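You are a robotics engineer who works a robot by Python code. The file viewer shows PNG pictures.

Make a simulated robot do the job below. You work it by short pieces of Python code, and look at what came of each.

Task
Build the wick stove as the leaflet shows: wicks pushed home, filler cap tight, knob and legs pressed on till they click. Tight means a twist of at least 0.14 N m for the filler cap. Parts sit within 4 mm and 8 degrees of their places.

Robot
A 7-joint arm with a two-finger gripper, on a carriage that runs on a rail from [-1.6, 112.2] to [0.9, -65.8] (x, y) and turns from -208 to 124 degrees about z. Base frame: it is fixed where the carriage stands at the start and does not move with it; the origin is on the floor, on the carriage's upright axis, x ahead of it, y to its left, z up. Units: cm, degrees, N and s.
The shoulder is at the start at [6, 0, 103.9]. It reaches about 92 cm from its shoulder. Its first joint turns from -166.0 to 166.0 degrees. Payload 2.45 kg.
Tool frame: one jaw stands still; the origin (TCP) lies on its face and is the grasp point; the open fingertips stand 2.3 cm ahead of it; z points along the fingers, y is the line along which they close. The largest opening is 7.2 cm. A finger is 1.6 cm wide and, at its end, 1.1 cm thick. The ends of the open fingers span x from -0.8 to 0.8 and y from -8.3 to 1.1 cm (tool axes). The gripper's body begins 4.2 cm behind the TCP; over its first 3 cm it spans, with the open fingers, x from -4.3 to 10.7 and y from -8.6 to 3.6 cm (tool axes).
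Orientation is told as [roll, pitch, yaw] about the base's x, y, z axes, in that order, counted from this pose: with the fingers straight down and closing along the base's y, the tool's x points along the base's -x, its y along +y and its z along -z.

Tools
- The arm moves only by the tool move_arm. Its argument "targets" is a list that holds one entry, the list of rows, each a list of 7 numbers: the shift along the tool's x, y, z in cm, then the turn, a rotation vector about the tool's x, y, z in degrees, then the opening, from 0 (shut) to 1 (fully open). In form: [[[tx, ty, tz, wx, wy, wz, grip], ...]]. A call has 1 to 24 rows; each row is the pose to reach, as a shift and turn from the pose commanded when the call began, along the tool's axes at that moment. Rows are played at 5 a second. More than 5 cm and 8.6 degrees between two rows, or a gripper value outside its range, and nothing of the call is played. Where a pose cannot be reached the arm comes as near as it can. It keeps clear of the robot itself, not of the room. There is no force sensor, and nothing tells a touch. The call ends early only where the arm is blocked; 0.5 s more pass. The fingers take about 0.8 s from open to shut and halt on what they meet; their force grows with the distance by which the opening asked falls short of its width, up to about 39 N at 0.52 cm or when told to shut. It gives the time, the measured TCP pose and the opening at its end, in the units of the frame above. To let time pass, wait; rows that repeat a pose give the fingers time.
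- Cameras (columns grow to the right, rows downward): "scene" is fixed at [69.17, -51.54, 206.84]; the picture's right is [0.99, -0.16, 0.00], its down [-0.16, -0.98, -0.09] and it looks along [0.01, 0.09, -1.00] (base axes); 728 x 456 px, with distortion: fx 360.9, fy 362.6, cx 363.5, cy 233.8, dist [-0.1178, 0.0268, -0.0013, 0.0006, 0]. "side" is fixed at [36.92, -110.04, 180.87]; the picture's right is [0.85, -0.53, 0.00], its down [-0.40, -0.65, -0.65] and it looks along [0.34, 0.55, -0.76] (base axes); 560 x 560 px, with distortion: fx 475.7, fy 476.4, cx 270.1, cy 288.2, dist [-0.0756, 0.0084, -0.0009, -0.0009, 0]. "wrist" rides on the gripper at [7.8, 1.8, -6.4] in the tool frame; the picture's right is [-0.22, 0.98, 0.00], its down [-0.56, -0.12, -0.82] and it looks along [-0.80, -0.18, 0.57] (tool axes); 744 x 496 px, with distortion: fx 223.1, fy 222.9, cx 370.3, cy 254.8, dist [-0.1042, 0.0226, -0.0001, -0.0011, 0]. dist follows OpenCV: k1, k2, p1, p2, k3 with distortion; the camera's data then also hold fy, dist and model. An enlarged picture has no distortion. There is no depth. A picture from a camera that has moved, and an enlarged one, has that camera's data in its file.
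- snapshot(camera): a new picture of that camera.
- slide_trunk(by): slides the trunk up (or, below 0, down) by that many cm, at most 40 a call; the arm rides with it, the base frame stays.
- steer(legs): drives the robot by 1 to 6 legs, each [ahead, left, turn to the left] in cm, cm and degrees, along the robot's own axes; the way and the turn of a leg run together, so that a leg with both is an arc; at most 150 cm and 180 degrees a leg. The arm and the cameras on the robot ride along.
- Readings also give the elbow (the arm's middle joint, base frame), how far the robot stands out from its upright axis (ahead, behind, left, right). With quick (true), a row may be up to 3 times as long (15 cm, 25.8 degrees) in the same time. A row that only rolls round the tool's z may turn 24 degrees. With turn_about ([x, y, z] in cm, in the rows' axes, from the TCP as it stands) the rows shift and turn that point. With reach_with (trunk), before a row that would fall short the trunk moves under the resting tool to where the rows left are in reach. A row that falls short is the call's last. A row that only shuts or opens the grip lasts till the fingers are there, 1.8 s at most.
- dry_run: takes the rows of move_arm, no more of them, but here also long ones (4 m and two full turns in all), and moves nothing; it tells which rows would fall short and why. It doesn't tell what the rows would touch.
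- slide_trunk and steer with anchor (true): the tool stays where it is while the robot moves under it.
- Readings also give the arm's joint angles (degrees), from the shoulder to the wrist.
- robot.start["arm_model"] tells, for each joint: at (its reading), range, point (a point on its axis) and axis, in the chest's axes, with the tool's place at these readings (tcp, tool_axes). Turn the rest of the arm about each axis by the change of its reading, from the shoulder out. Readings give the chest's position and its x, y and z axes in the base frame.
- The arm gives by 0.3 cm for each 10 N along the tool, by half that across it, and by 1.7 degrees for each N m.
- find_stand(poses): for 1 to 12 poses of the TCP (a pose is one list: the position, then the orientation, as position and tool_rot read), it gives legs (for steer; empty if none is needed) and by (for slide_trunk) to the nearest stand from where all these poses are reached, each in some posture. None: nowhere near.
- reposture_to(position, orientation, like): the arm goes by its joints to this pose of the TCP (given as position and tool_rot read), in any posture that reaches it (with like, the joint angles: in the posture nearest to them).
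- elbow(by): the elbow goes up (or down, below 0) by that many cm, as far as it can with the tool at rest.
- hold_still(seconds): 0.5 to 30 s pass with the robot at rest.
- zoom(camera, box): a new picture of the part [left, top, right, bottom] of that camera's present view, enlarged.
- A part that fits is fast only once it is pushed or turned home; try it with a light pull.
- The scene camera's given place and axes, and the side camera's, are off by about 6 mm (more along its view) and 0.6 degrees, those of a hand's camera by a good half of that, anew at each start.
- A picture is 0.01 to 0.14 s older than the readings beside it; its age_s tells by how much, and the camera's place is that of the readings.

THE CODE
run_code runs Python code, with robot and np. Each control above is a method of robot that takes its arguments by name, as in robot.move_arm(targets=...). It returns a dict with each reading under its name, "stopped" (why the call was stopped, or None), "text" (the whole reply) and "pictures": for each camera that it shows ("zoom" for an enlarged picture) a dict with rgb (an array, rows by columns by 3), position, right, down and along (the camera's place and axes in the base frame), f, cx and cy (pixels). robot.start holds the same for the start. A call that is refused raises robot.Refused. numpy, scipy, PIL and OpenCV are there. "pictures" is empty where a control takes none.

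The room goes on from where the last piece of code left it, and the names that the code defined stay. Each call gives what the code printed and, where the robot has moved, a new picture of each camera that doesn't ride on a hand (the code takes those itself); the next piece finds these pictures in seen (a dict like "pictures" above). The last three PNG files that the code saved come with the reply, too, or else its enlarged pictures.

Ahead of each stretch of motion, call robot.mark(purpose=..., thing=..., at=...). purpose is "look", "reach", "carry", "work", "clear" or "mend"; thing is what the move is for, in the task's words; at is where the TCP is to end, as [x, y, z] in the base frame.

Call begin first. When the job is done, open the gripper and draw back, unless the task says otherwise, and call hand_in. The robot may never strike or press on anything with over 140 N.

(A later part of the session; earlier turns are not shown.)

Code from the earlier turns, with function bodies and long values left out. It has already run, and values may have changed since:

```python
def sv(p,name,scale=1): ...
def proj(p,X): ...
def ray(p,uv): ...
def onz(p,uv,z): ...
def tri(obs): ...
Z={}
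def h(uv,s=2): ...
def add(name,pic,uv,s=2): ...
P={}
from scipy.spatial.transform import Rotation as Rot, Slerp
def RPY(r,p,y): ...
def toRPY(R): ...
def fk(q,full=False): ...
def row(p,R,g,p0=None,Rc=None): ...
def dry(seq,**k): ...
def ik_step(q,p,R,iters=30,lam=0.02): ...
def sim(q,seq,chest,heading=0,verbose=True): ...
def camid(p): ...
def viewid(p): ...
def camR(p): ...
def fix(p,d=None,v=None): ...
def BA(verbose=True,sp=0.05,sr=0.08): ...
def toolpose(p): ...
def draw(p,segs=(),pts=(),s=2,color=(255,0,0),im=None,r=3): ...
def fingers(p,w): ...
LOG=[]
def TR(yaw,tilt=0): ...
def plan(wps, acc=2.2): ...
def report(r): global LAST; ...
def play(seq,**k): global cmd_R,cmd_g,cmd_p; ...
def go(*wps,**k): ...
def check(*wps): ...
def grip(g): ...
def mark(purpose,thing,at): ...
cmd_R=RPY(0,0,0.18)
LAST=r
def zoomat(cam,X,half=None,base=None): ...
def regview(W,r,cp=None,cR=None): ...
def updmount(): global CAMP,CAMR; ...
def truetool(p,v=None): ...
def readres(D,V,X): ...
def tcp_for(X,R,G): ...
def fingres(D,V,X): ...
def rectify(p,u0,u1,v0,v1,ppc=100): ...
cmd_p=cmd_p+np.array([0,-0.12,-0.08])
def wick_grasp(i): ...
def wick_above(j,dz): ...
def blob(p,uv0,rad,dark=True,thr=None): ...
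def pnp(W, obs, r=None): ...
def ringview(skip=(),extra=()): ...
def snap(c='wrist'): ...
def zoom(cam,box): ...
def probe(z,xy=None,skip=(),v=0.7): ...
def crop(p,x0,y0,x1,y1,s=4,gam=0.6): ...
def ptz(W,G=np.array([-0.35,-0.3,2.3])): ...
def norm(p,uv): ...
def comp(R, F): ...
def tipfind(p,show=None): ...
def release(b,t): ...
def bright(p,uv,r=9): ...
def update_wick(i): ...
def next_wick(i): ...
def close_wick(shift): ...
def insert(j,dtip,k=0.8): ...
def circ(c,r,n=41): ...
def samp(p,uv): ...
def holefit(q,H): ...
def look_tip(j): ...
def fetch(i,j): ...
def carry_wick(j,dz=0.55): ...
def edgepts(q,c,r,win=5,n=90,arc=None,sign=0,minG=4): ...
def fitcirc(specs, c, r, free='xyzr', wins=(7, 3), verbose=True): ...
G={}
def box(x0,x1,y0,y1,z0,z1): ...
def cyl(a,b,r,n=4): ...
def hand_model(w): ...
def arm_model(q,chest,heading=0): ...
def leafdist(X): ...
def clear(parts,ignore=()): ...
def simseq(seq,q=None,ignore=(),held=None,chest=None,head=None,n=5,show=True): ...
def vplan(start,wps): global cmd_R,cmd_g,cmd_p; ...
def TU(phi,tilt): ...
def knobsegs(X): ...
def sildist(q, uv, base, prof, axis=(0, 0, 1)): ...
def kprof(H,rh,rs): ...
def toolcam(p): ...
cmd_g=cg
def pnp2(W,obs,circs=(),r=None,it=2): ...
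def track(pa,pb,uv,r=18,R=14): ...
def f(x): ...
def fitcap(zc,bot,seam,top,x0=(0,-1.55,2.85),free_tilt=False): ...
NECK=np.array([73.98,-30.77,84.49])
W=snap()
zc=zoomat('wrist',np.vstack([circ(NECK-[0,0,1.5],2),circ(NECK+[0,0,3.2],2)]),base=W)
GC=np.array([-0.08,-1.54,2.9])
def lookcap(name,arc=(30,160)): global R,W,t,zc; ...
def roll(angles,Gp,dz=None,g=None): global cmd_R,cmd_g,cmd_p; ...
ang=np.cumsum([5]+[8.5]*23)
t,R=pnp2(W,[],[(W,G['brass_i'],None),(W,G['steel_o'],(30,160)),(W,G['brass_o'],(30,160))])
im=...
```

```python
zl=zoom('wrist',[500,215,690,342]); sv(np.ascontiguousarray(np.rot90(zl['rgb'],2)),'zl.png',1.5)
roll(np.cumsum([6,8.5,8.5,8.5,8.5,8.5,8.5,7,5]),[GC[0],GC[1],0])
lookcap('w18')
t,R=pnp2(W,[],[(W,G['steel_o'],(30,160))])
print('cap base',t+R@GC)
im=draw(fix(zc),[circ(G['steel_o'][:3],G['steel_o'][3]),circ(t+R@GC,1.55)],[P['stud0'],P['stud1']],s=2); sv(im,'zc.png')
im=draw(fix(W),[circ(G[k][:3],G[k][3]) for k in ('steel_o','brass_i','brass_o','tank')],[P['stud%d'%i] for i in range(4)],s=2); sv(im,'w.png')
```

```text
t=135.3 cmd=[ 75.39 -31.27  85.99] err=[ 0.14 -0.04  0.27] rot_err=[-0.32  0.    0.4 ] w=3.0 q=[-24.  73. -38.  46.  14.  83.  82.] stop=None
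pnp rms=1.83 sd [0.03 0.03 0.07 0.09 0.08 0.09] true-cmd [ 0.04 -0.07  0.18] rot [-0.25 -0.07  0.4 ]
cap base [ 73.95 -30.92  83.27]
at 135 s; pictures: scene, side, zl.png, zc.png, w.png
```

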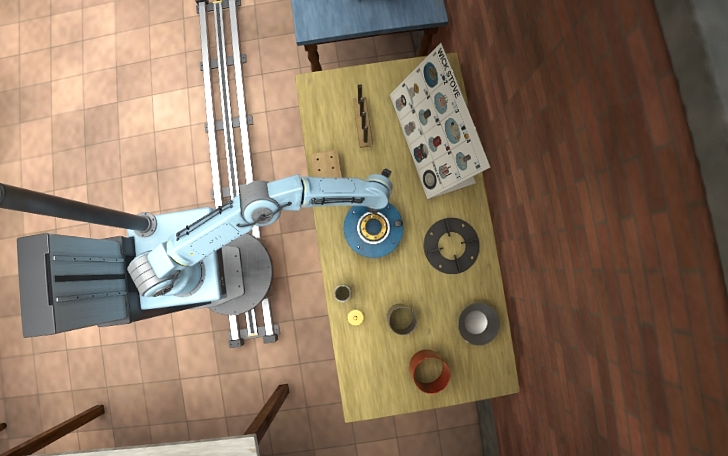

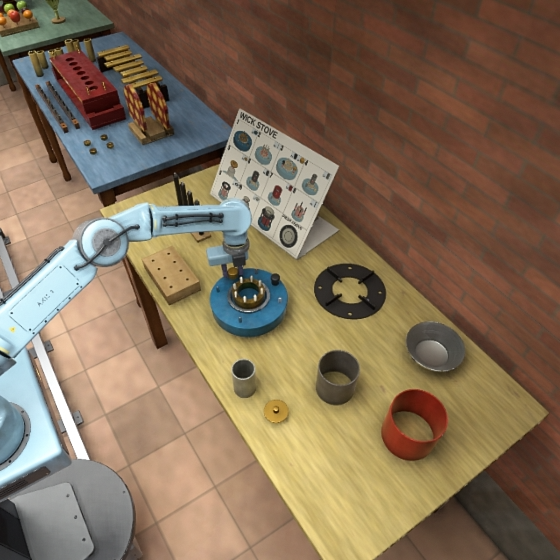

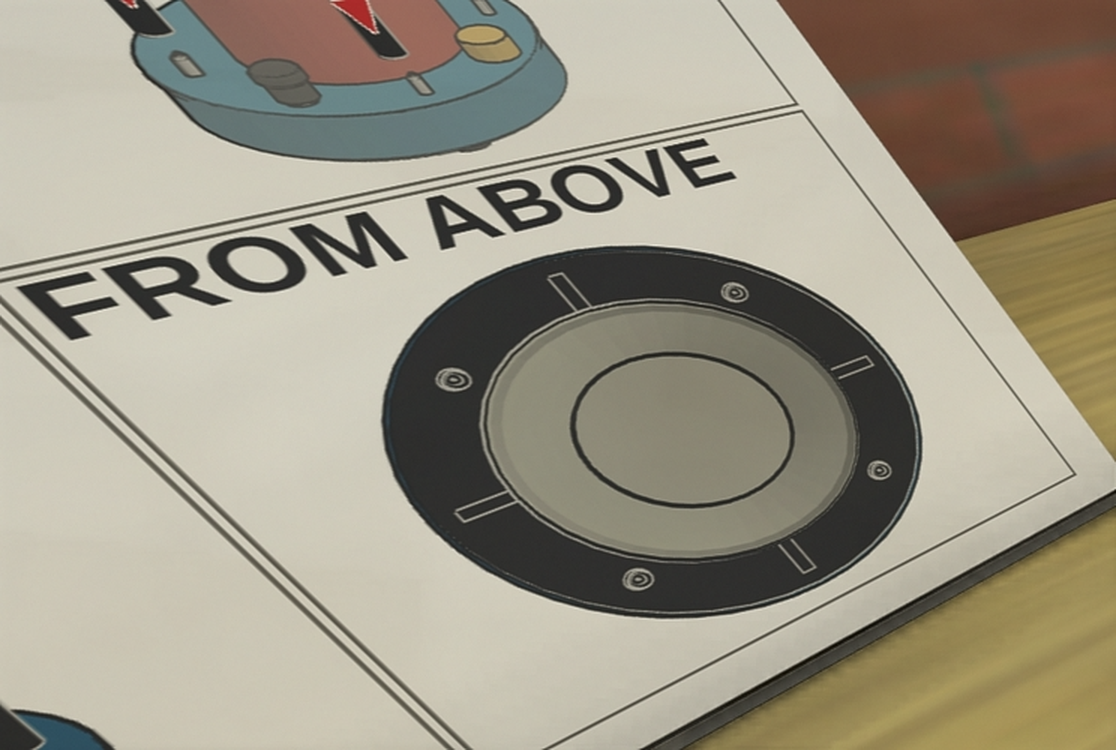

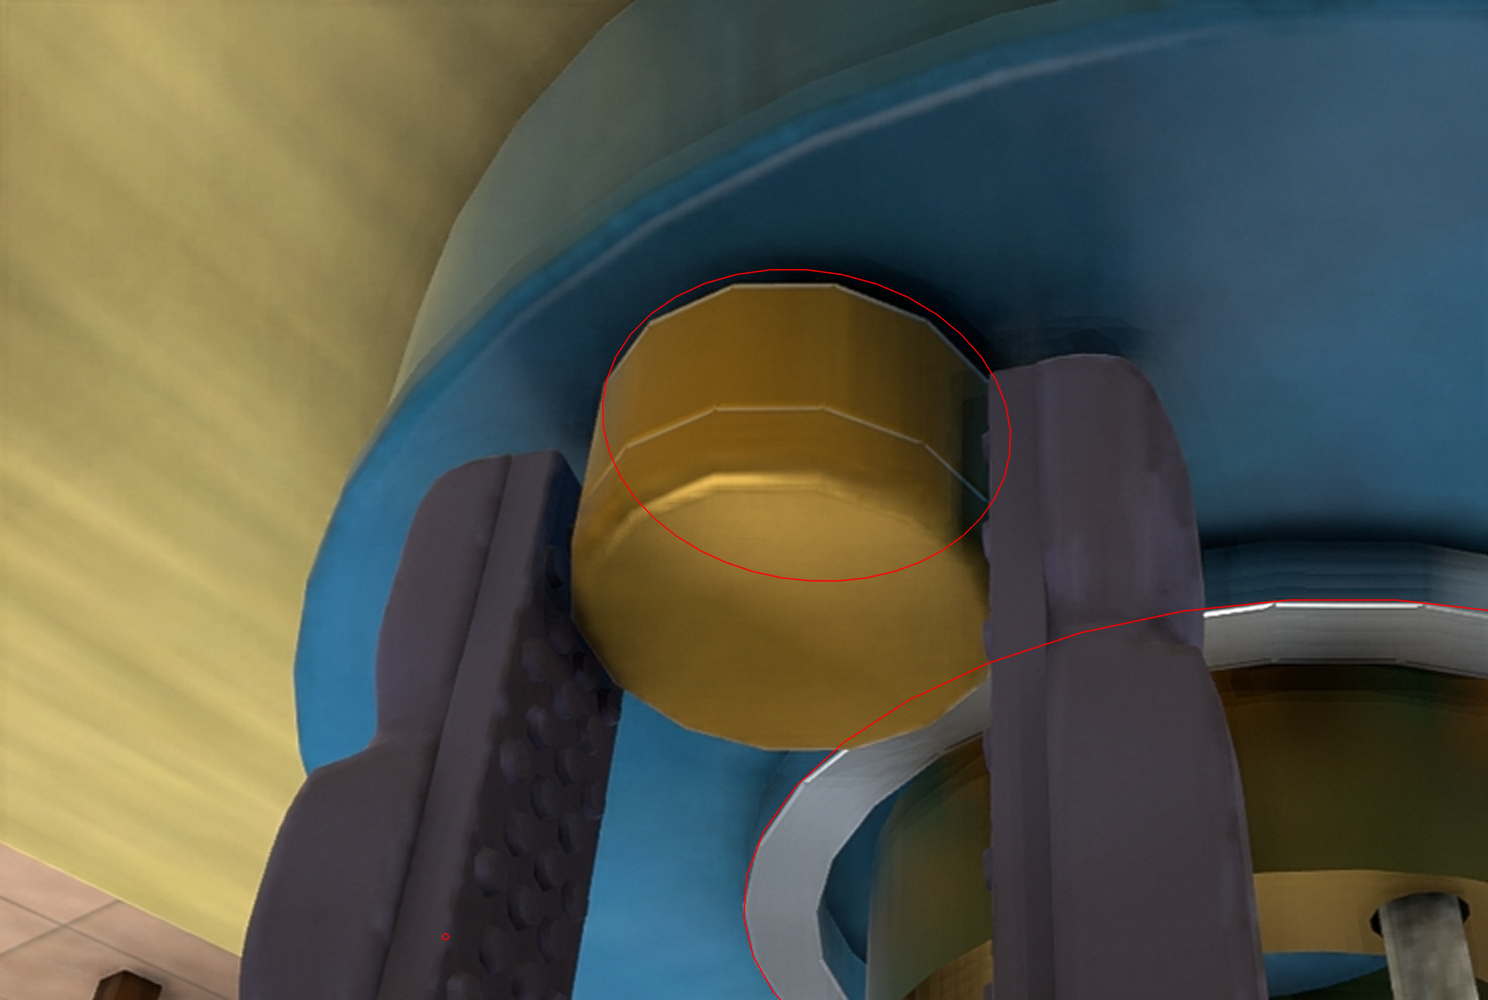

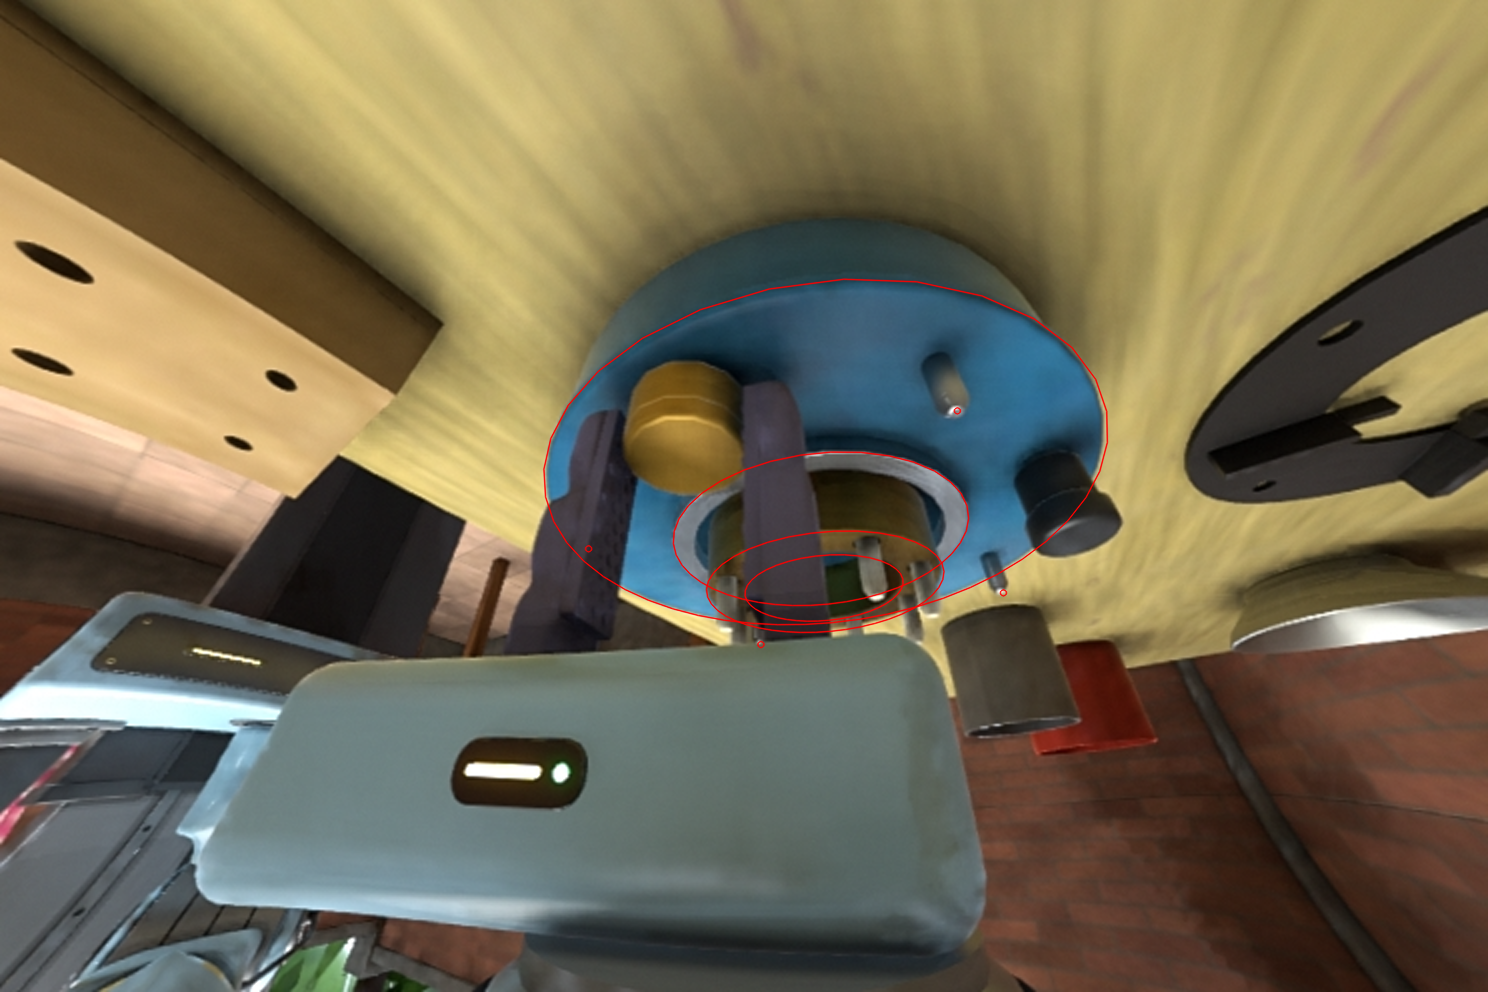

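```python
S0=zoom('side',[202,255,295,348]); uvs=[proj(fix(S0),P['stud3'])[0],proj(fix(S0),P['stud2'])[0]]
def tankshift():
    S1=zoom('side',[202,255,295,348]); return [track(S0,S1,u,r=14,R=20) for u in uvs]
turned=269.5
for i in range(4):
    r=roll([8,16],[GC[0],GC[1],0]); turned+=16
    lag=LOG[-1][4][2]; ts=tankshift(); print(turned,'lag',lag,'tank px',ts)
    if lag>0.75 or r['gripper_width']>3.04 or max(np.linalg.norm(a) for a in ts)>3: break
lookcap('w19'); sv(draw(fix(zc),[circ(G['steel_o'][:3],G['steel_o'][3])],[P['stud0'],P['stud1']],s=2),'zc.png')
```

```text
t=136.0 cmd=[ 75.21 -31.66  85.99] err=[0.07 0.1  0.27] rot_err=[-0.22  0.03  0.2 ] w=3.0 q=[-25.  74. -41.  47.  18.  84.  96.] stop=None
285.5 lag 0.2001742790773866 tank px [array([-0.06, -0.06]), array([0.06, 0.06])]
t=136.7 cmd=[ 74.93 -31.99  85.99] err=[0.12 0.06 0.13] rot_err=[-0.08 -0.06  0.2 ] w=3.0 q=[-26.  74. -44.  49.  21.  84. 110.] stop=None
301.5 lag 0.1999999492303788 tank px [array([-0.06, -0.06]), array([0.06, 0.06])]
t=137.4 cmd=[ 74.57 -32.22  85.99] err=[0.15 0.01 0.26] rot_err=[-0.13  0.05  0.4 ] w=3.0 q=[-27.  74. -47.  51.  24.  84. 123.] stop=None
317.5 lag 0.4000870633840568 tank px [array([-0.06, -0.06]), array([0.06, 0.06])]
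t=138.1 cmd=[ 74.16 -32.35  85.99] err=[0.06 0.04 0.27] rot_err=[-0.11  0.09  0.2 ] w=3.0 q=[-29.  74. -50.  53.  27.  85. 137.] stop=None
333.5 lag 0.20008716492342757 tank px [array([-0.06,  0.06]), array([0.06, 0.06])]
at 138 s; pictures: scene, side, zc.png
```

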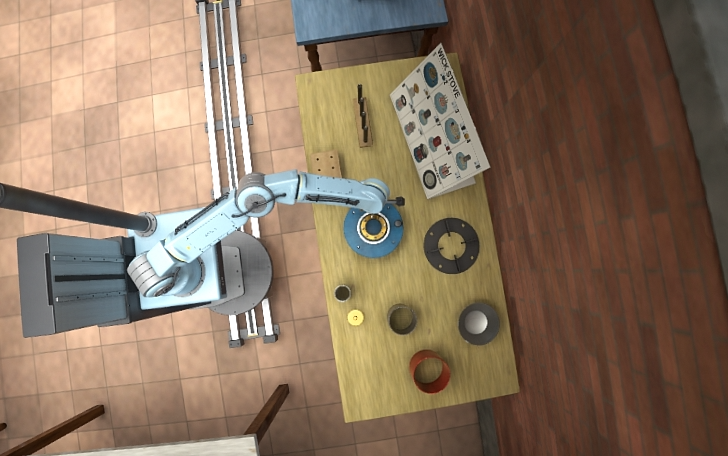

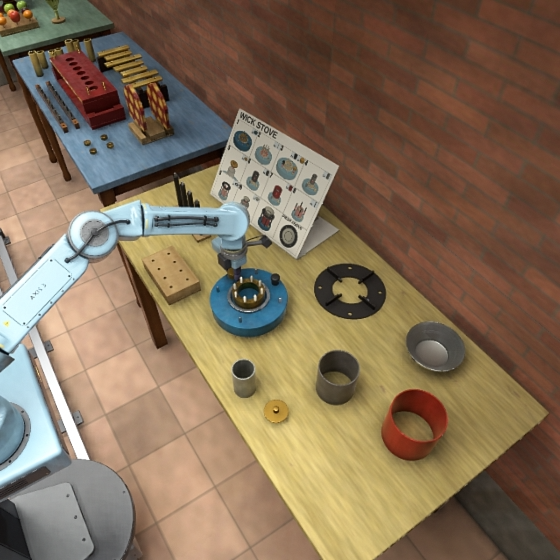

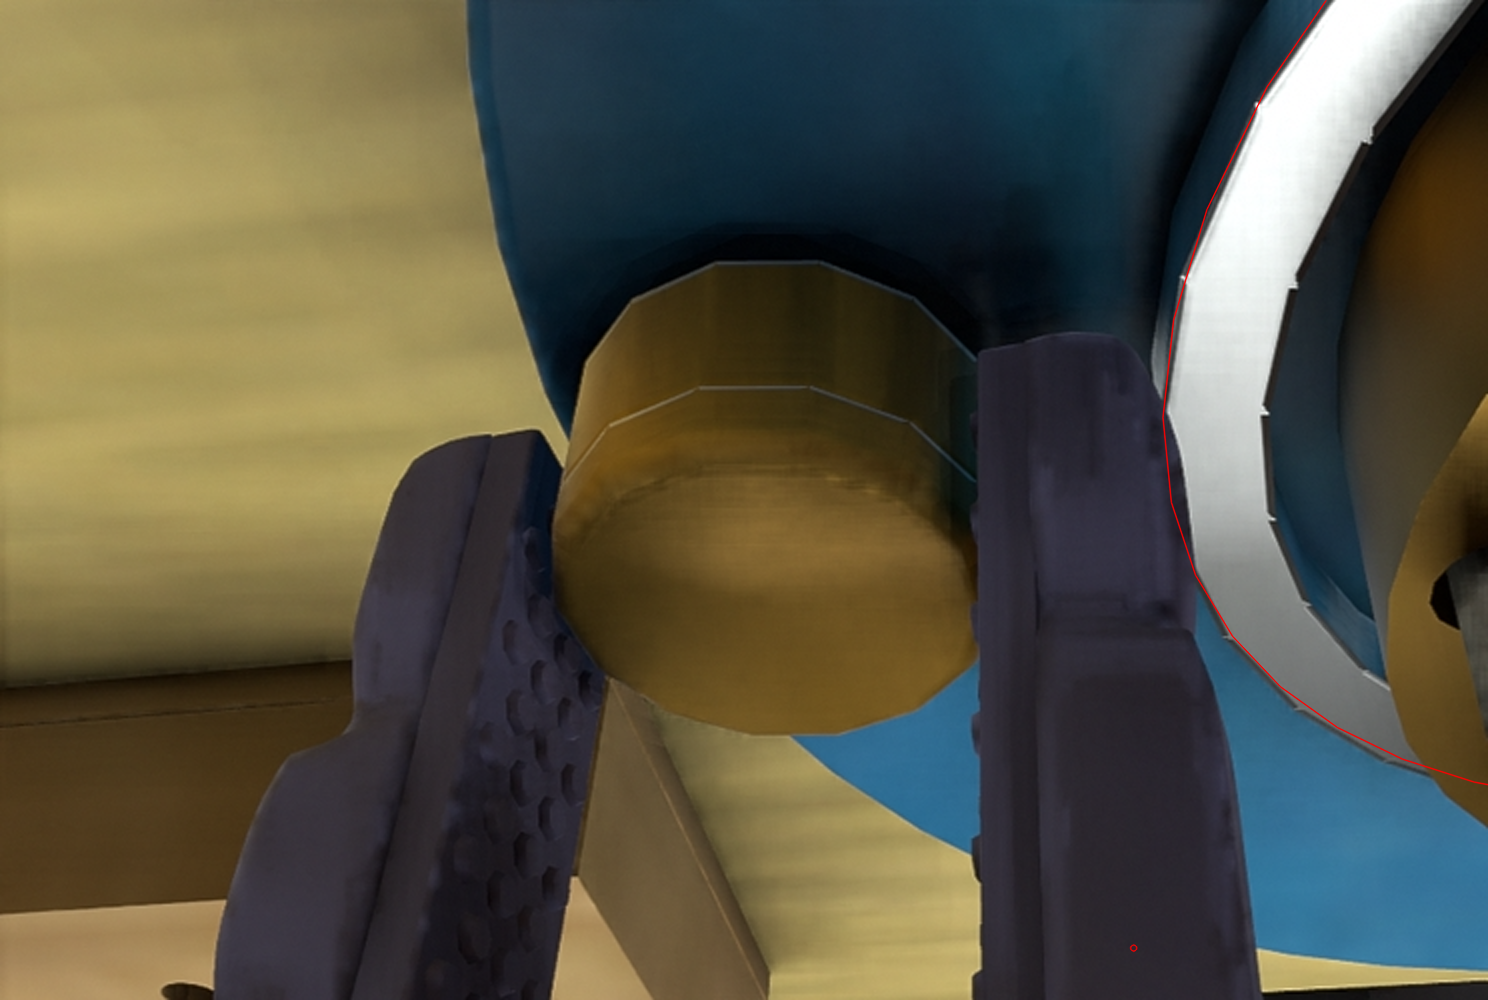

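```python
t,R=pnp2(W,[],[(W,G['brass_i'],None),(zc,G['steel_o'],None),(W,G['steel_o'],(30,160)),(W,G['brass_o'],(30,160))])
bot=[(586,358),(632,298),(717,262),(820,262),(914,297),(976,358)]; seam=[(563,485),(611,425),(698,387),(810,386),(910,421),(975,482)]; top=[(600,672),(668,715),(752,735),(842,733),(924,708)]
x=fitcap(zc,bot,seam,top); print('cap base',t+R@x[:3]); print(LAST['text'])
for i in range(2):
    r=roll([8.5,17],[GC[0],GC[1],0]); turned+=17
    lag=LOG[-1][4][2]; ts=tankshift(); print(turned,'lag',lag,'tank px',ts)
    if lag>0.75 or r['gripper_width']>3.04 or max(np.linalg.norm(a) for a in ts)>3: break
lookcap('w20'); sv(draw(fix(zc),[circ(G['steel_o'][:3],G['steel_o'][3])],[P['stud0'],P['stud1']],s=2),'zc.png')
t,R=pnp2(W,[],[(W,G['brass_i'],None),(zc,G['steel_o'],None),(W,G['steel_o'],(30,160)),(W,G['brass_o'],(30,160))]); print('cap base',t+R@x[:3]); print(LAST['text'])
```

```text
pnp rms=1.42 sd [0.02 0.02 0.02 0.1  0.08 0.08] true-cmd [0.14 0.07 0.32] rot [-0.12 -0.06  0.17]
cap in tool [-0.09 -1.54  2.77] ang 24.148322212743242 h 1.6763717686120765 tilt [] rms 1.2814572715114778
cap base [ 74.04 -30.77  83.54]
time_s: 138.1
position: [74.22, -32.31, 86.26]
tool_rot: [0.1, -0.1, -173.3]
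gripper_width: 3.0
joint angles: [-28.7, 74.2, -50.4, 52.6, 26.9, 84.6, 137.4]
elbow: [42.98, -28.83, 112.64]
joints allow a turn about the tool's z of: [50.0, -350.0]
trunk travel left (down, up): [-52.2, 6.8]
robot x, y, heading: [0.43, -45.14, 0.3]
stands out: [84.4, 22.8, 178.9, 41.3]
chest position: [0.59, -45.58, 103.75]
chest axes: [[1.0, 0.0031, 0.0004], [-0.0031, 1.0, 0.0001], [-0.0004, -0.0001, 1.0]]
t=138.9 cmd=[ 73.71 -32.36  85.99] err=[0.06 0.06 0.22] rot_err=[-0.21 -0.06 -0.  ] w=3.0 q=[-30.  75. -54.  55.  30.  85. 152.] stop=None
350.5 lag -0.00017453292524141823 tank px [array([-0.06, -0.06]), array([-0.06, -0.06])]
t=139.6 cmd=[ 73.27 -32.23  85.99] err=[0.1  0.17 0.23] rot_err=[-0.05 -0.09  0.1 ] w=3.0 q=[-32.  75. -58.  57.  34.  86. 167.] stop=None
367.5 lag 0.09999997461517253 tank px [array([-0.06, -0.06]), array([0.06, 0.06])]
pnp rms=1.48 sd [0.01 0.02 0.02 0.08 0.08 0.08] true-cmd [0.07 0.07 0.27] rot [-0.11 -0.09  0.12]
cap base [ 73.97 -30.76  83.49]
time_s: 139.6
position: [73.37, -32.06, 86.22]
tool_rot: [0.0, 0.1, 152.6]
gripper_width: 3.0
joint angles: [-32.2, 75.4, -57.6, 56.6, 33.5, 86.4, 167.1]
elbow: [41.89, -27.06, 111.91]
joints allow a turn about the tool's z of: [20.0, -360.0]
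trunk travel left (down, up): [-52.2, 6.8]
robot x, y, heading: [0.43, -45.14, 0.3]
stands out: [81.5, 22.8, 178.9, 41.3]
chest position: [0.61, -45.57, 103.75]
chest axes: [[1.0, 0.0032, 0.0002], [-0.0032, 1.0, 0.0], [-0.0002, 0.0, 1.0]]
at 140 s; pictures: scene, side, zc.png
```

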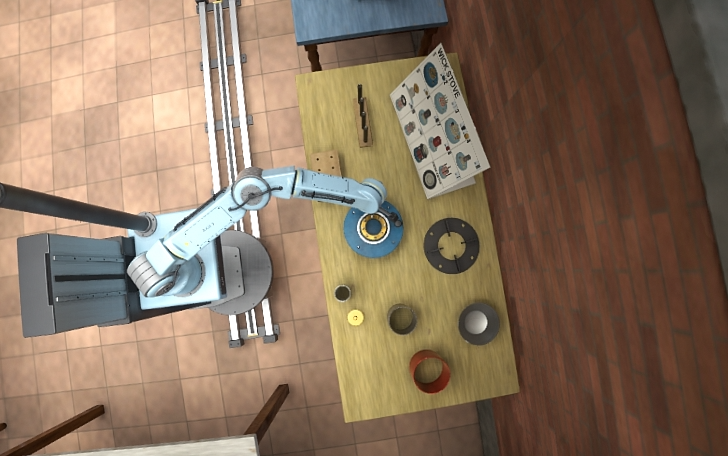

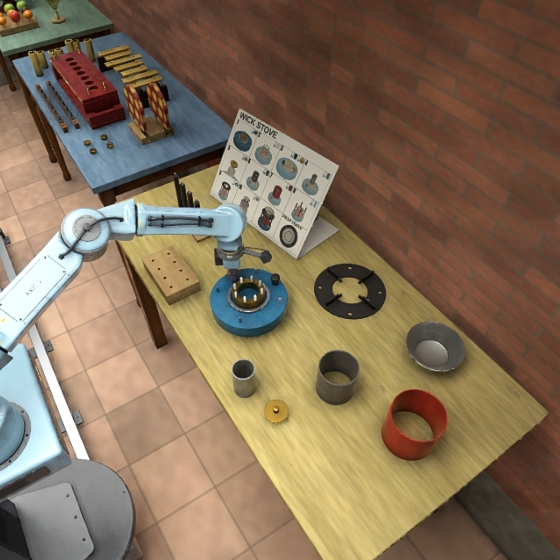

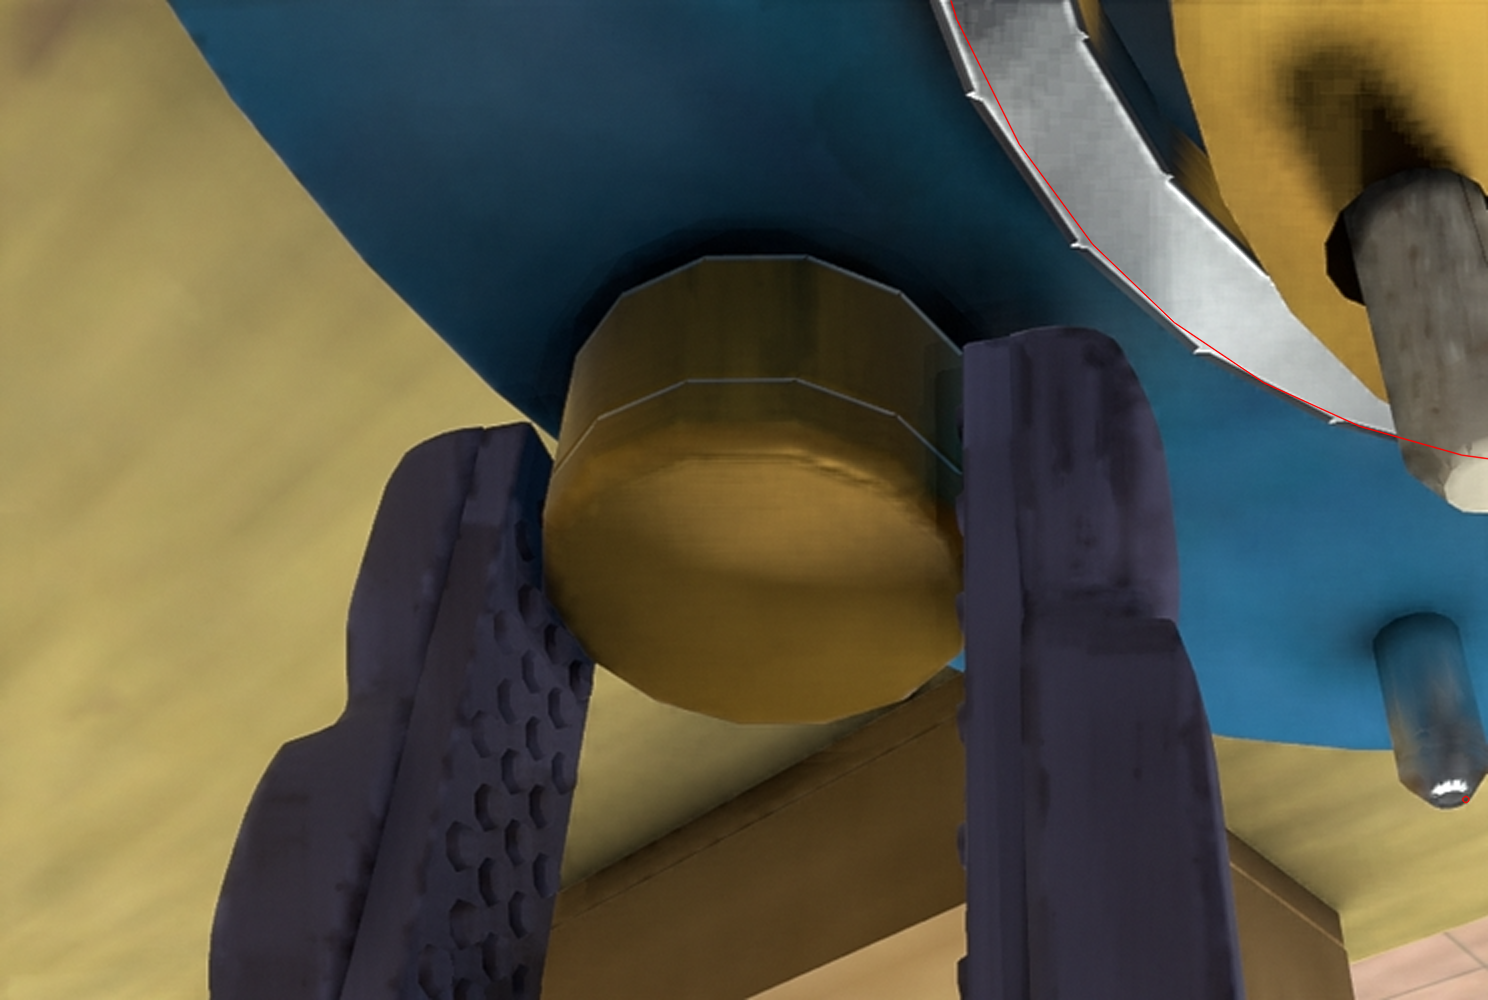

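```python
def capworld(nm,bot,seam,top):
    zc_=Z[nm]; x=fitcap(zc_,bot,seam,top); t,R=truetool(Z[nm+'W']); print(nm,'cap base',t+R@x[:3]); return x
capworld('w16',[(585,373),(632,314),(718,277),(819,279),(910,315),(971,378)],[(560,494),(609,437),(697,401),(807,401),(907,437),(968,497)],[(602,687),(668,725),(748,746),(836,745),(913,723)])
capworld('w17',[(602,382),(648,321),(733,283),(835,283),(925,319),(987,380)],[(578,505),(624,446),(716,408),(825,407),(923,442),(986,500)],[(620,690),(686,731),(765,749),(851,748),(929,726)])
capworld('w18',[(604,383),(650,322),(735,285),(836,284),(927,319),(988,380)],[(581,506),(626,447),(717,409),(826,408),(924,442),(988,501)],[(622,690),(687,731),(767,749),(852,748),(931,724)])
capworld('w19',bot,seam,top)
x20=capworld('w20',[(575,353),(622,294),(705,257),(807,256),(900,290),(962,351)],[(552,477),(600,417),(687,381),(797,379),(896,413),(961,474)],[(592,663),(660,703),(740,723),(828,722),(910,697)])
zs=zoom('side',[215,255,255,295]); sv(zs,'zs.png',1.5)
```

```text
cap in tool [-0.08 -1.54  2.86] ang 24.882059513327466 h 1.6776637430959431 tilt [] rms 1.7154288971752827
w16 cap base [ 73.96 -30.75  83.69]
cap in tool [-0.07 -1.54  2.77] ang 24.614960311860376 h 1.6731022424376647 tilt [] rms 1.7147180757714664
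w17 cap base [ 74.02 -30.84  83.56]
cap in tool [-0.08 -1.54  2.75] ang 24.526354149450018 h 1.6685849034350315 tilt [] rms 1.6619694542335657
w18 cap base [ 73.95 -30.92  83.42]
cap in tool [-0.09 -1.54  2.77] ang 24.148322212743242 h 1.6763717686120765 tilt [] rms 1.2814572715114778
w19 cap base [ 74.04 -30.77  83.54]
cap in tool [-0.08 -1.54  2.75] ang 24.110815711674384 h 1.6690139904931043 tilt [] rms 1.3475400717945138
w20 cap base [ 73.98 -30.77  83.51]
at 140 s; pictures: zs.png
```

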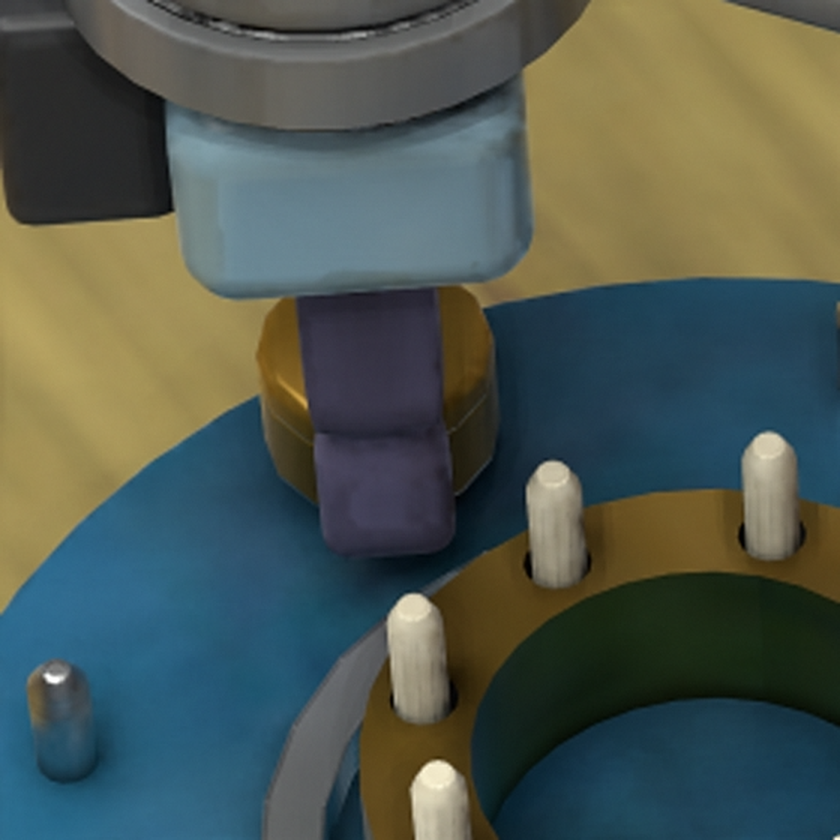

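```python
mark('reach','filler cap',cmd_p)
GC=np.array([-0.08,-1.54,2.75])
# open and centre the fingers about the cap
Gp=np.array([-0.08,-1.93,0.0])
play([(cmd_p+[0,0,0.15],cmd_R,0.54)])
piv=cmd_p+cmd_R@[-0.08,-1.54,0]; R0c=cmd_R.copy(); seq=[]
angs=np.cumsum([1.5,5]+[8.5]*41+[5]); print(angs[-1])
for i,a in enumerate(angs):
    Rn=R0c@Rot.from_euler('z',-a,degrees=True).as_matrix()
    gy=1.93 if i<len(angs)-2 else (1.8 if i==len(angs)-2 else 1.62)
    seq.append((piv-Rn@[-0.08,-gy,0]+[0,0,-0.15 if i==len(angs)-1 else 0],Rn,0.54))
simseq(seq,ignore=('cap','neck'),n=6)
play(seq)
lookcap('w21'); sv(zc,'zc.png',2)
```

```text
t=140.8 cmd=[ 73.27 -32.23  86.14] err=[ 0.04  0.1  -0.02] rot_err=[-0.13 -0.04 -0.  ] w=3.93 q=[-32.  76. -58.  57.  34.  86. 167.] stop=None
360.0
 rows 44 ikerr 0.00 q_end [  -3.   66.   19.   57.  -39.   70. -150.] q4min 43 q7 -150..165 | moving/wicks 0.4@27, fixed/wicks 0.5@2, fixed/tank 0.7@43, moving/tank 0.7@43, moving/stud0 2.6@18, fixed/stud0 2.6@36
t=146.1 cmd=[ 74.3  -28.94  86.14] err=[ 0.12  0.23 -0.07] rot_err=[0.02 0.1  0.1 ] w=3.93 q=[-20.  69. -17.  48.  -4.  76.  -1.] stop=None
t=150.6 cmd=[ 73.23 -32.3   85.99] err=[ 0.17  0.15 -0.01] rot_err=[-0.36 -0.26  0.2 ] w=3.93 q=[  -4.   66.   18.   57.  -39.   70. -150.] stop=None
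at 151 s; pictures: scene, side, zc.png
```

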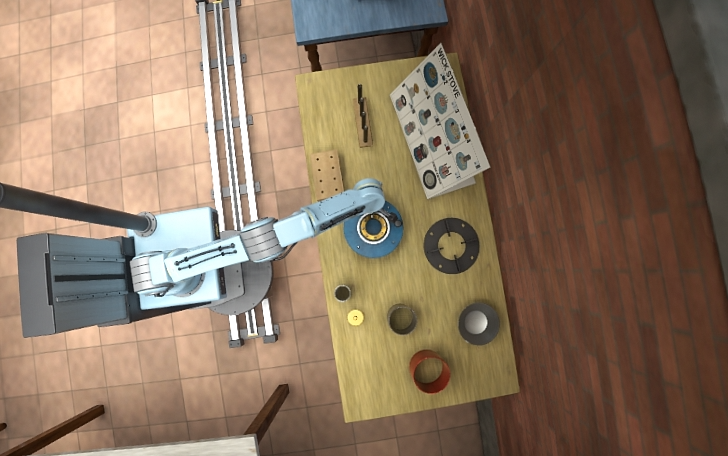

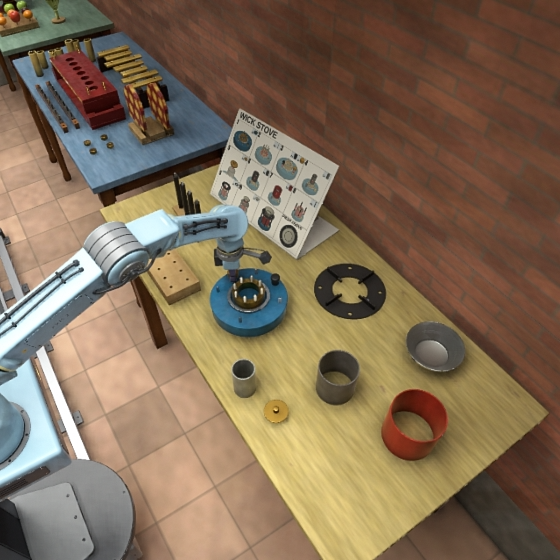

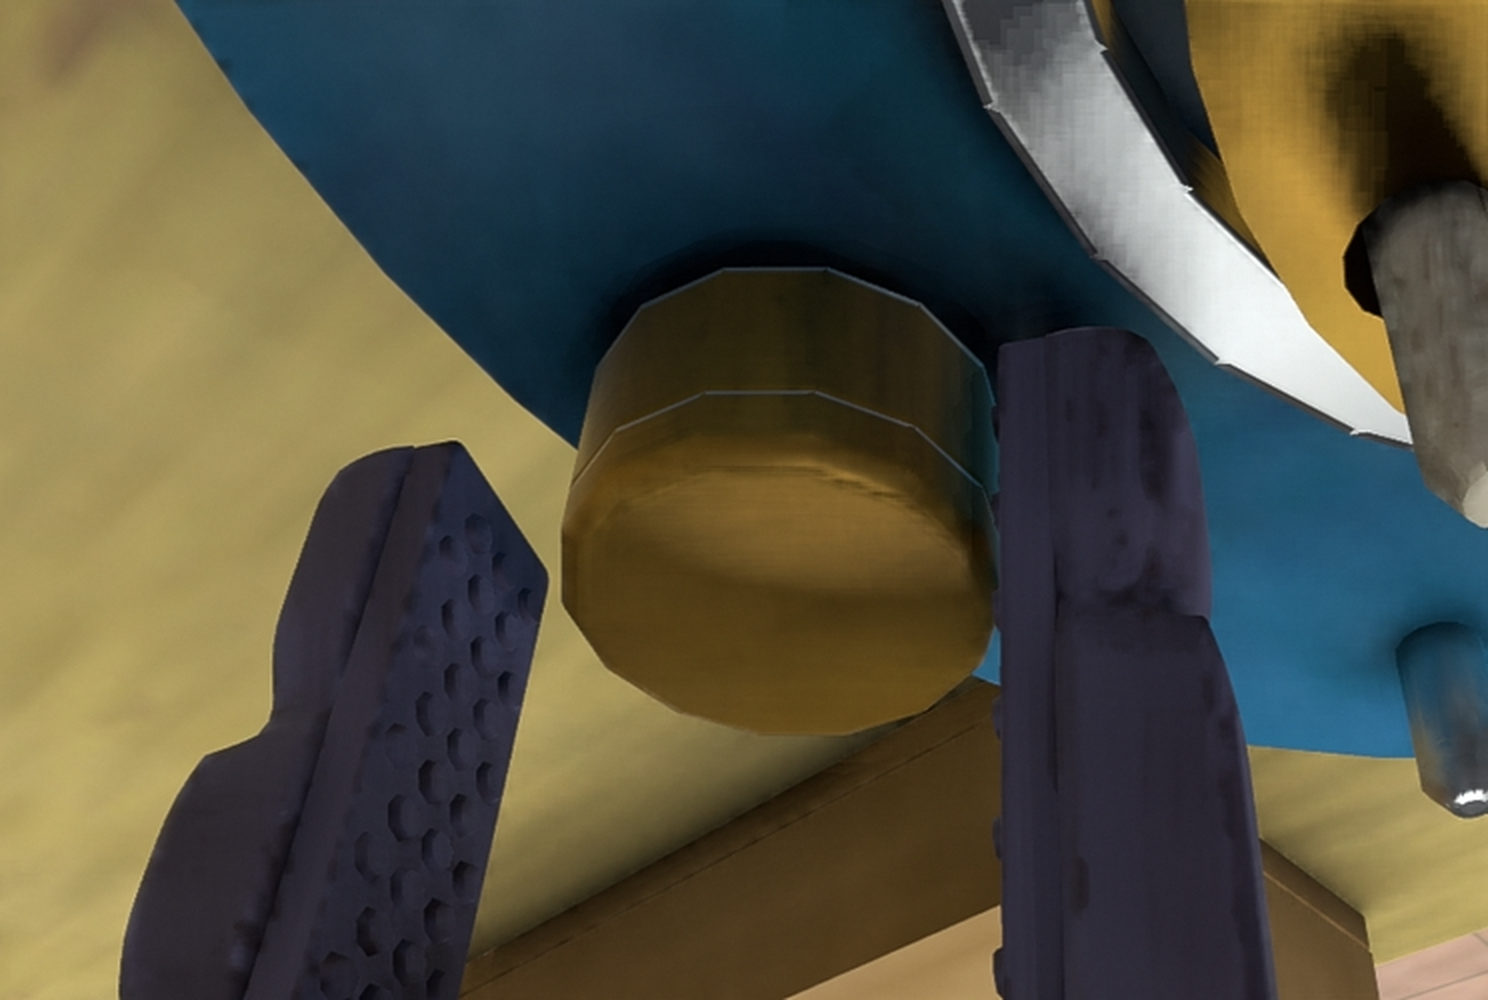

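```python
x=fitcap(zc,[(597,365),(641,305),(725,268),(828,268),(921,304),(984,366)],[(572,487),(618,428),(706,392),(816,391),(914,425),(980,485)],[(565,606),(608,669),(676,712),(759,735),(847,735),(927,714)])
t,R=pnp2(W,[],[(W,G['brass_i'],None),(zc,G['steel_o'],None),(W,G['steel_o'],(30,160)),(W,G['brass_o'],(30,160))]); print('cap base',t+R@x[:3])
```

```text
cap in tool [-0.   -1.65  2.57] ang 24.757532351310857 h 1.6959564963627387 tilt [] rms 0.9395277058074532
pnp rms=1.22 sd [0.01 0.02 0.02 0.08 0.08 0.08] true-cmd [-0.04  0.11  0.06] rot [-0.34 -0.24  0.23]
cap base [ 73.96 -30.74  83.47]
at 151 s; pictures: none, as the robot has not moved
```

```python
pn=cmd_p-cmd_R[:,1]*0.08+cmd_R[:,0]*0.05+[0,0,0.2]
play([(pn,cmd_R,0.385)])
mark('work','filler cap',cmd_p)
GC=np.array([-0.06,-1.54,2.75]); turned2=0
for i in range(12):
    a=np.cumsum([8.5]*8) if i==0 else np.cumsum([8.5]*3)
    r=roll(a,[GC[0],GC[1],0],dz=a/360*0.2); turned2+=a[-1]
    lag=LOG[-1][4][2]; ts=tankshift(); print(turned2,'lag %.2f'%lag,'tank px',np.round(ts,1).ravel())
    if lag>0.7 or r['gripper_width']>3.04 or max(np.linalg.norm(a_) for a_ in ts)>3 or r['joint angles'][6]>145: break
lookcap('w22'); sv(draw(fix(zc),[circ(G['steel_o'][:3],G['steel_o'][3])],[P['stud0'],P['stud1']],s=2),'zc.png')
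```

```text
t=151.3 cmd=[ 73.31 -32.26  86.19] err=[-0.06  0.2  -0.24] rot_err=[-0.4  -0.13  0.2 ] w=3.05 q=[  -4.   66.   18.   57.  -39.   70. -151.] stop=None
t=153.3 cmd=[ 72.43 -30.77  86.15] err=[ 0.11  0.22 -0.06] rot_err=[ 0.03  0.3  -0.1 ] w=3.02 q=[-10.  64.   5.  58. -24.  68. -87.] stop=None
68.0 lag -0.10 tank px [ 0.2  0.2 -0.1  0.1]
t=154.2 cmd=[ 72.62 -30.12  86.14] err=[ 0.06  0.15 -0.19] rot_err=[ 0.1   0.17 -0.1 ] w=3.02 q=[-13.  65.   0.  57. -19.  68. -64.] stop=None
93.5 lag -0.10 tank px [ 0.2  0.2 -0.1 -0.1]
t=155.1 cmd=[ 73.07 -29.61  86.12] err=[ 0.17  0.16 -0.17] rot_err=[ 0.06 -0.08 -0.1 ] w=3.02 q=[-16.  66.  -5.  55. -14.  70. -42.] stop=None
119.0 lag -0.10 tank px [ 0.2  0.2 -0.2  0.1]
t=156.1 cmd=[ 73.7  -29.35  86.11] err=[ 0.14 -0.01 -0.15] rot_err=[ 0.11 -0.09 -0.1 ] w=3.02 q=[-18.  67. -11.  52.  -9.  72. -20.] stop=None
144.5 lag -0.10 tank px [ 0.2  0.2 -0.3 -0.2]
t=157.0 cmd=[ 74.38 -29.38  86.1 ] err=[ 0.09 -0.09 -0.18] rot_err=[-0.03 -0.1  -0.1 ] w=3.06 q=[-19.  69. -16.  49.  -4.  75.   2.] stop=None
170.0 lag -0.10 tank px [ 0.2  0.2 -0.4 -0.3]
at 157 s; pictures: scene, side, zc.png
```

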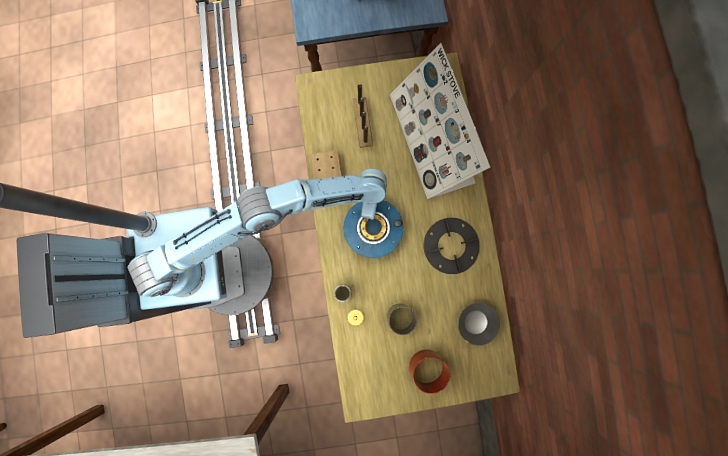

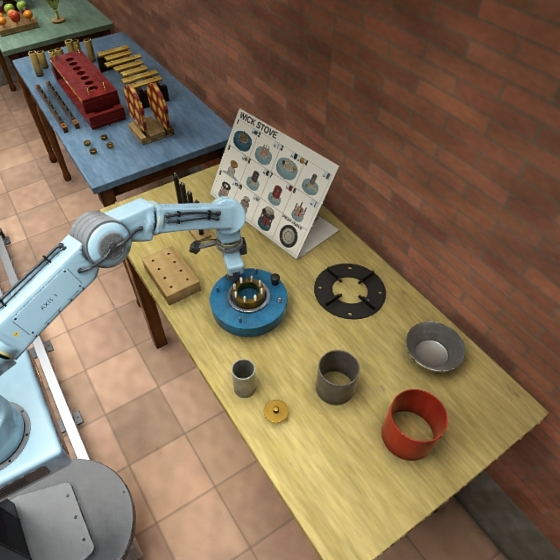

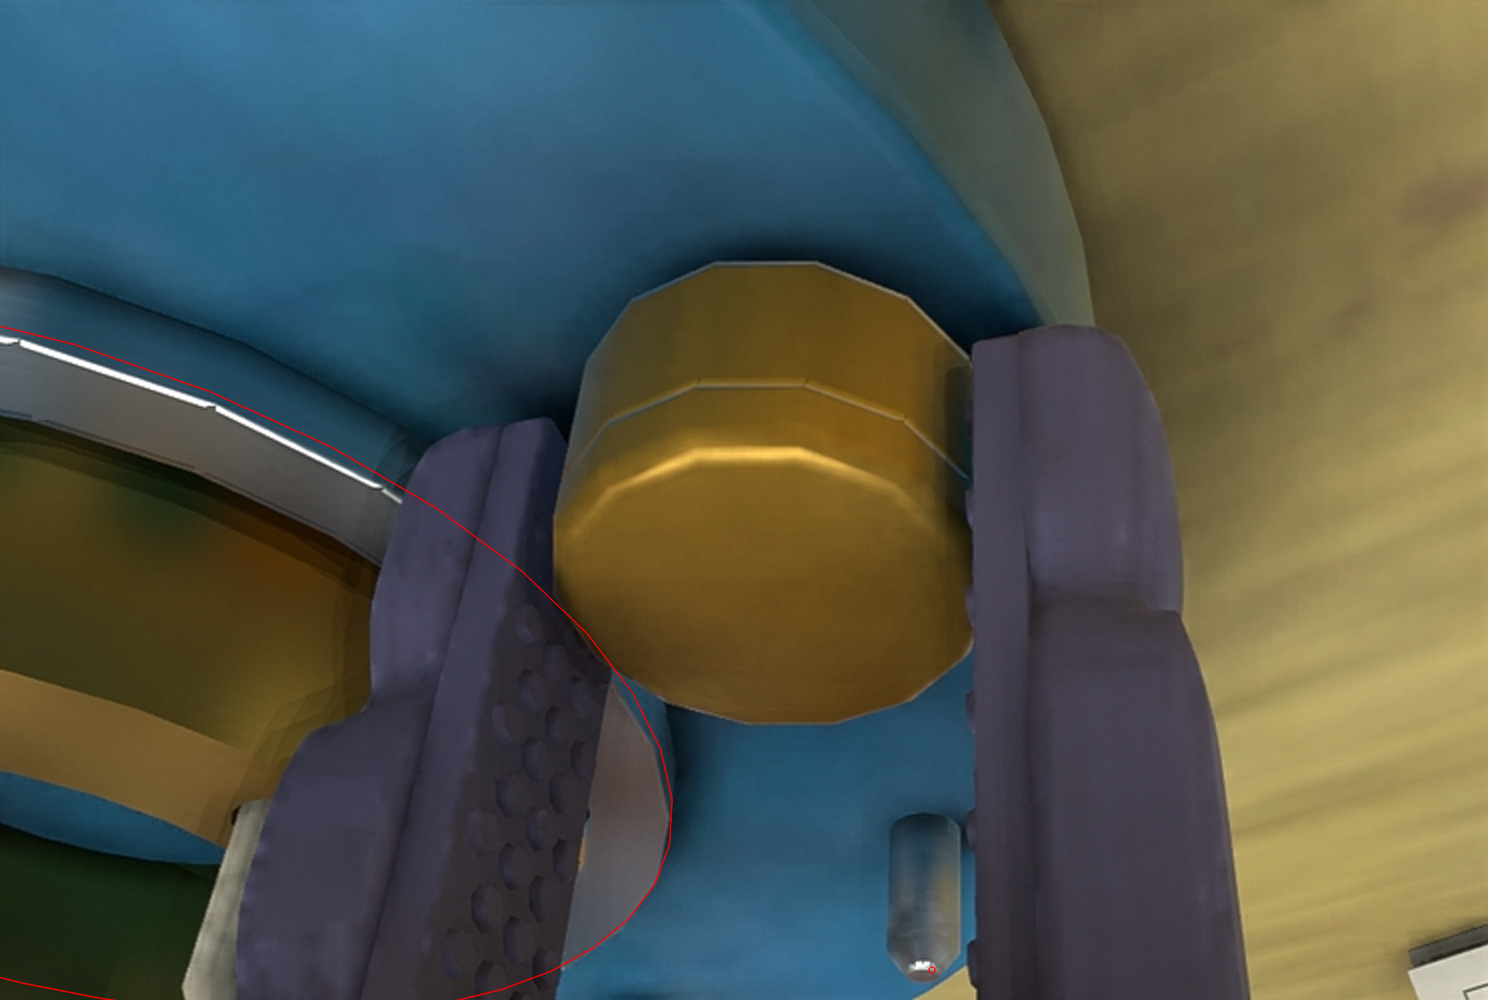

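```python
x=fitcap(zc,[(589,358),(633,299),(715,263),(817,262),(909,297),(971,358)],[(565,480),(610,421),(697,385),(807,384),(905,419),(970,477)],[(600,660),(668,704),(748,724),(835,723),(914,701)])
t,R=pnp2(W,[(zc,P['stud1'],h((923,968)))],[(zc,G['steel_o'],None),(W,G['steel_o'],(100,200))]); print('cap base',t+R@x[:3]); print(LAST['text'])
sv(draw(fix(W),[circ(G[k][:3],G[k][3]) for k in ('steel_o','brass_i','brass_o','tank')],[P['stud%d'%i] for i in range(4)],s=2),'w.png')
```

```text
cap in tool [-0.01 -1.54  2.59] ang 24.56408473354665 h 1.6863444701612607 tilt [] rms 0.9938076304956913
pnp rms=0.77 sd [0.02 0.02 0.03 0.08 0.08 0.09] true-cmd [ 0.13  0.01 -0.2 ] rot [ 0.05 -0.09 -0.09]
cap base [ 74.05 -30.84  83.3 ]
time_s: 157.0
position: [74.47, -29.47, 85.92]
tool_rot: [0.0, -0.1, -17.6]
gripper_width: 3.06
joint angles: [-19.3, 69.0, -16.3, 49.0, -4.0, 75.1, 2.3]
elbow: [43.89, -33.49, 115.15]
joints allow a turn about the tool's z of: [200.0, -190.0]
trunk travel left (down, up): [-52.2, 6.8]
robot x, y, heading: [0.43, -45.14, 0.3]
stands out: [79.2, 22.8, 178.9, 41.3]
chest position: [0.67, -45.66, 104.04]
chest axes: [[1.0, 0.0031, -0.0002], [-0.0031, 1.0, 0.0002], [0.0002, -0.0002, 1.0]]
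at 157 s; pictures: w.png
```

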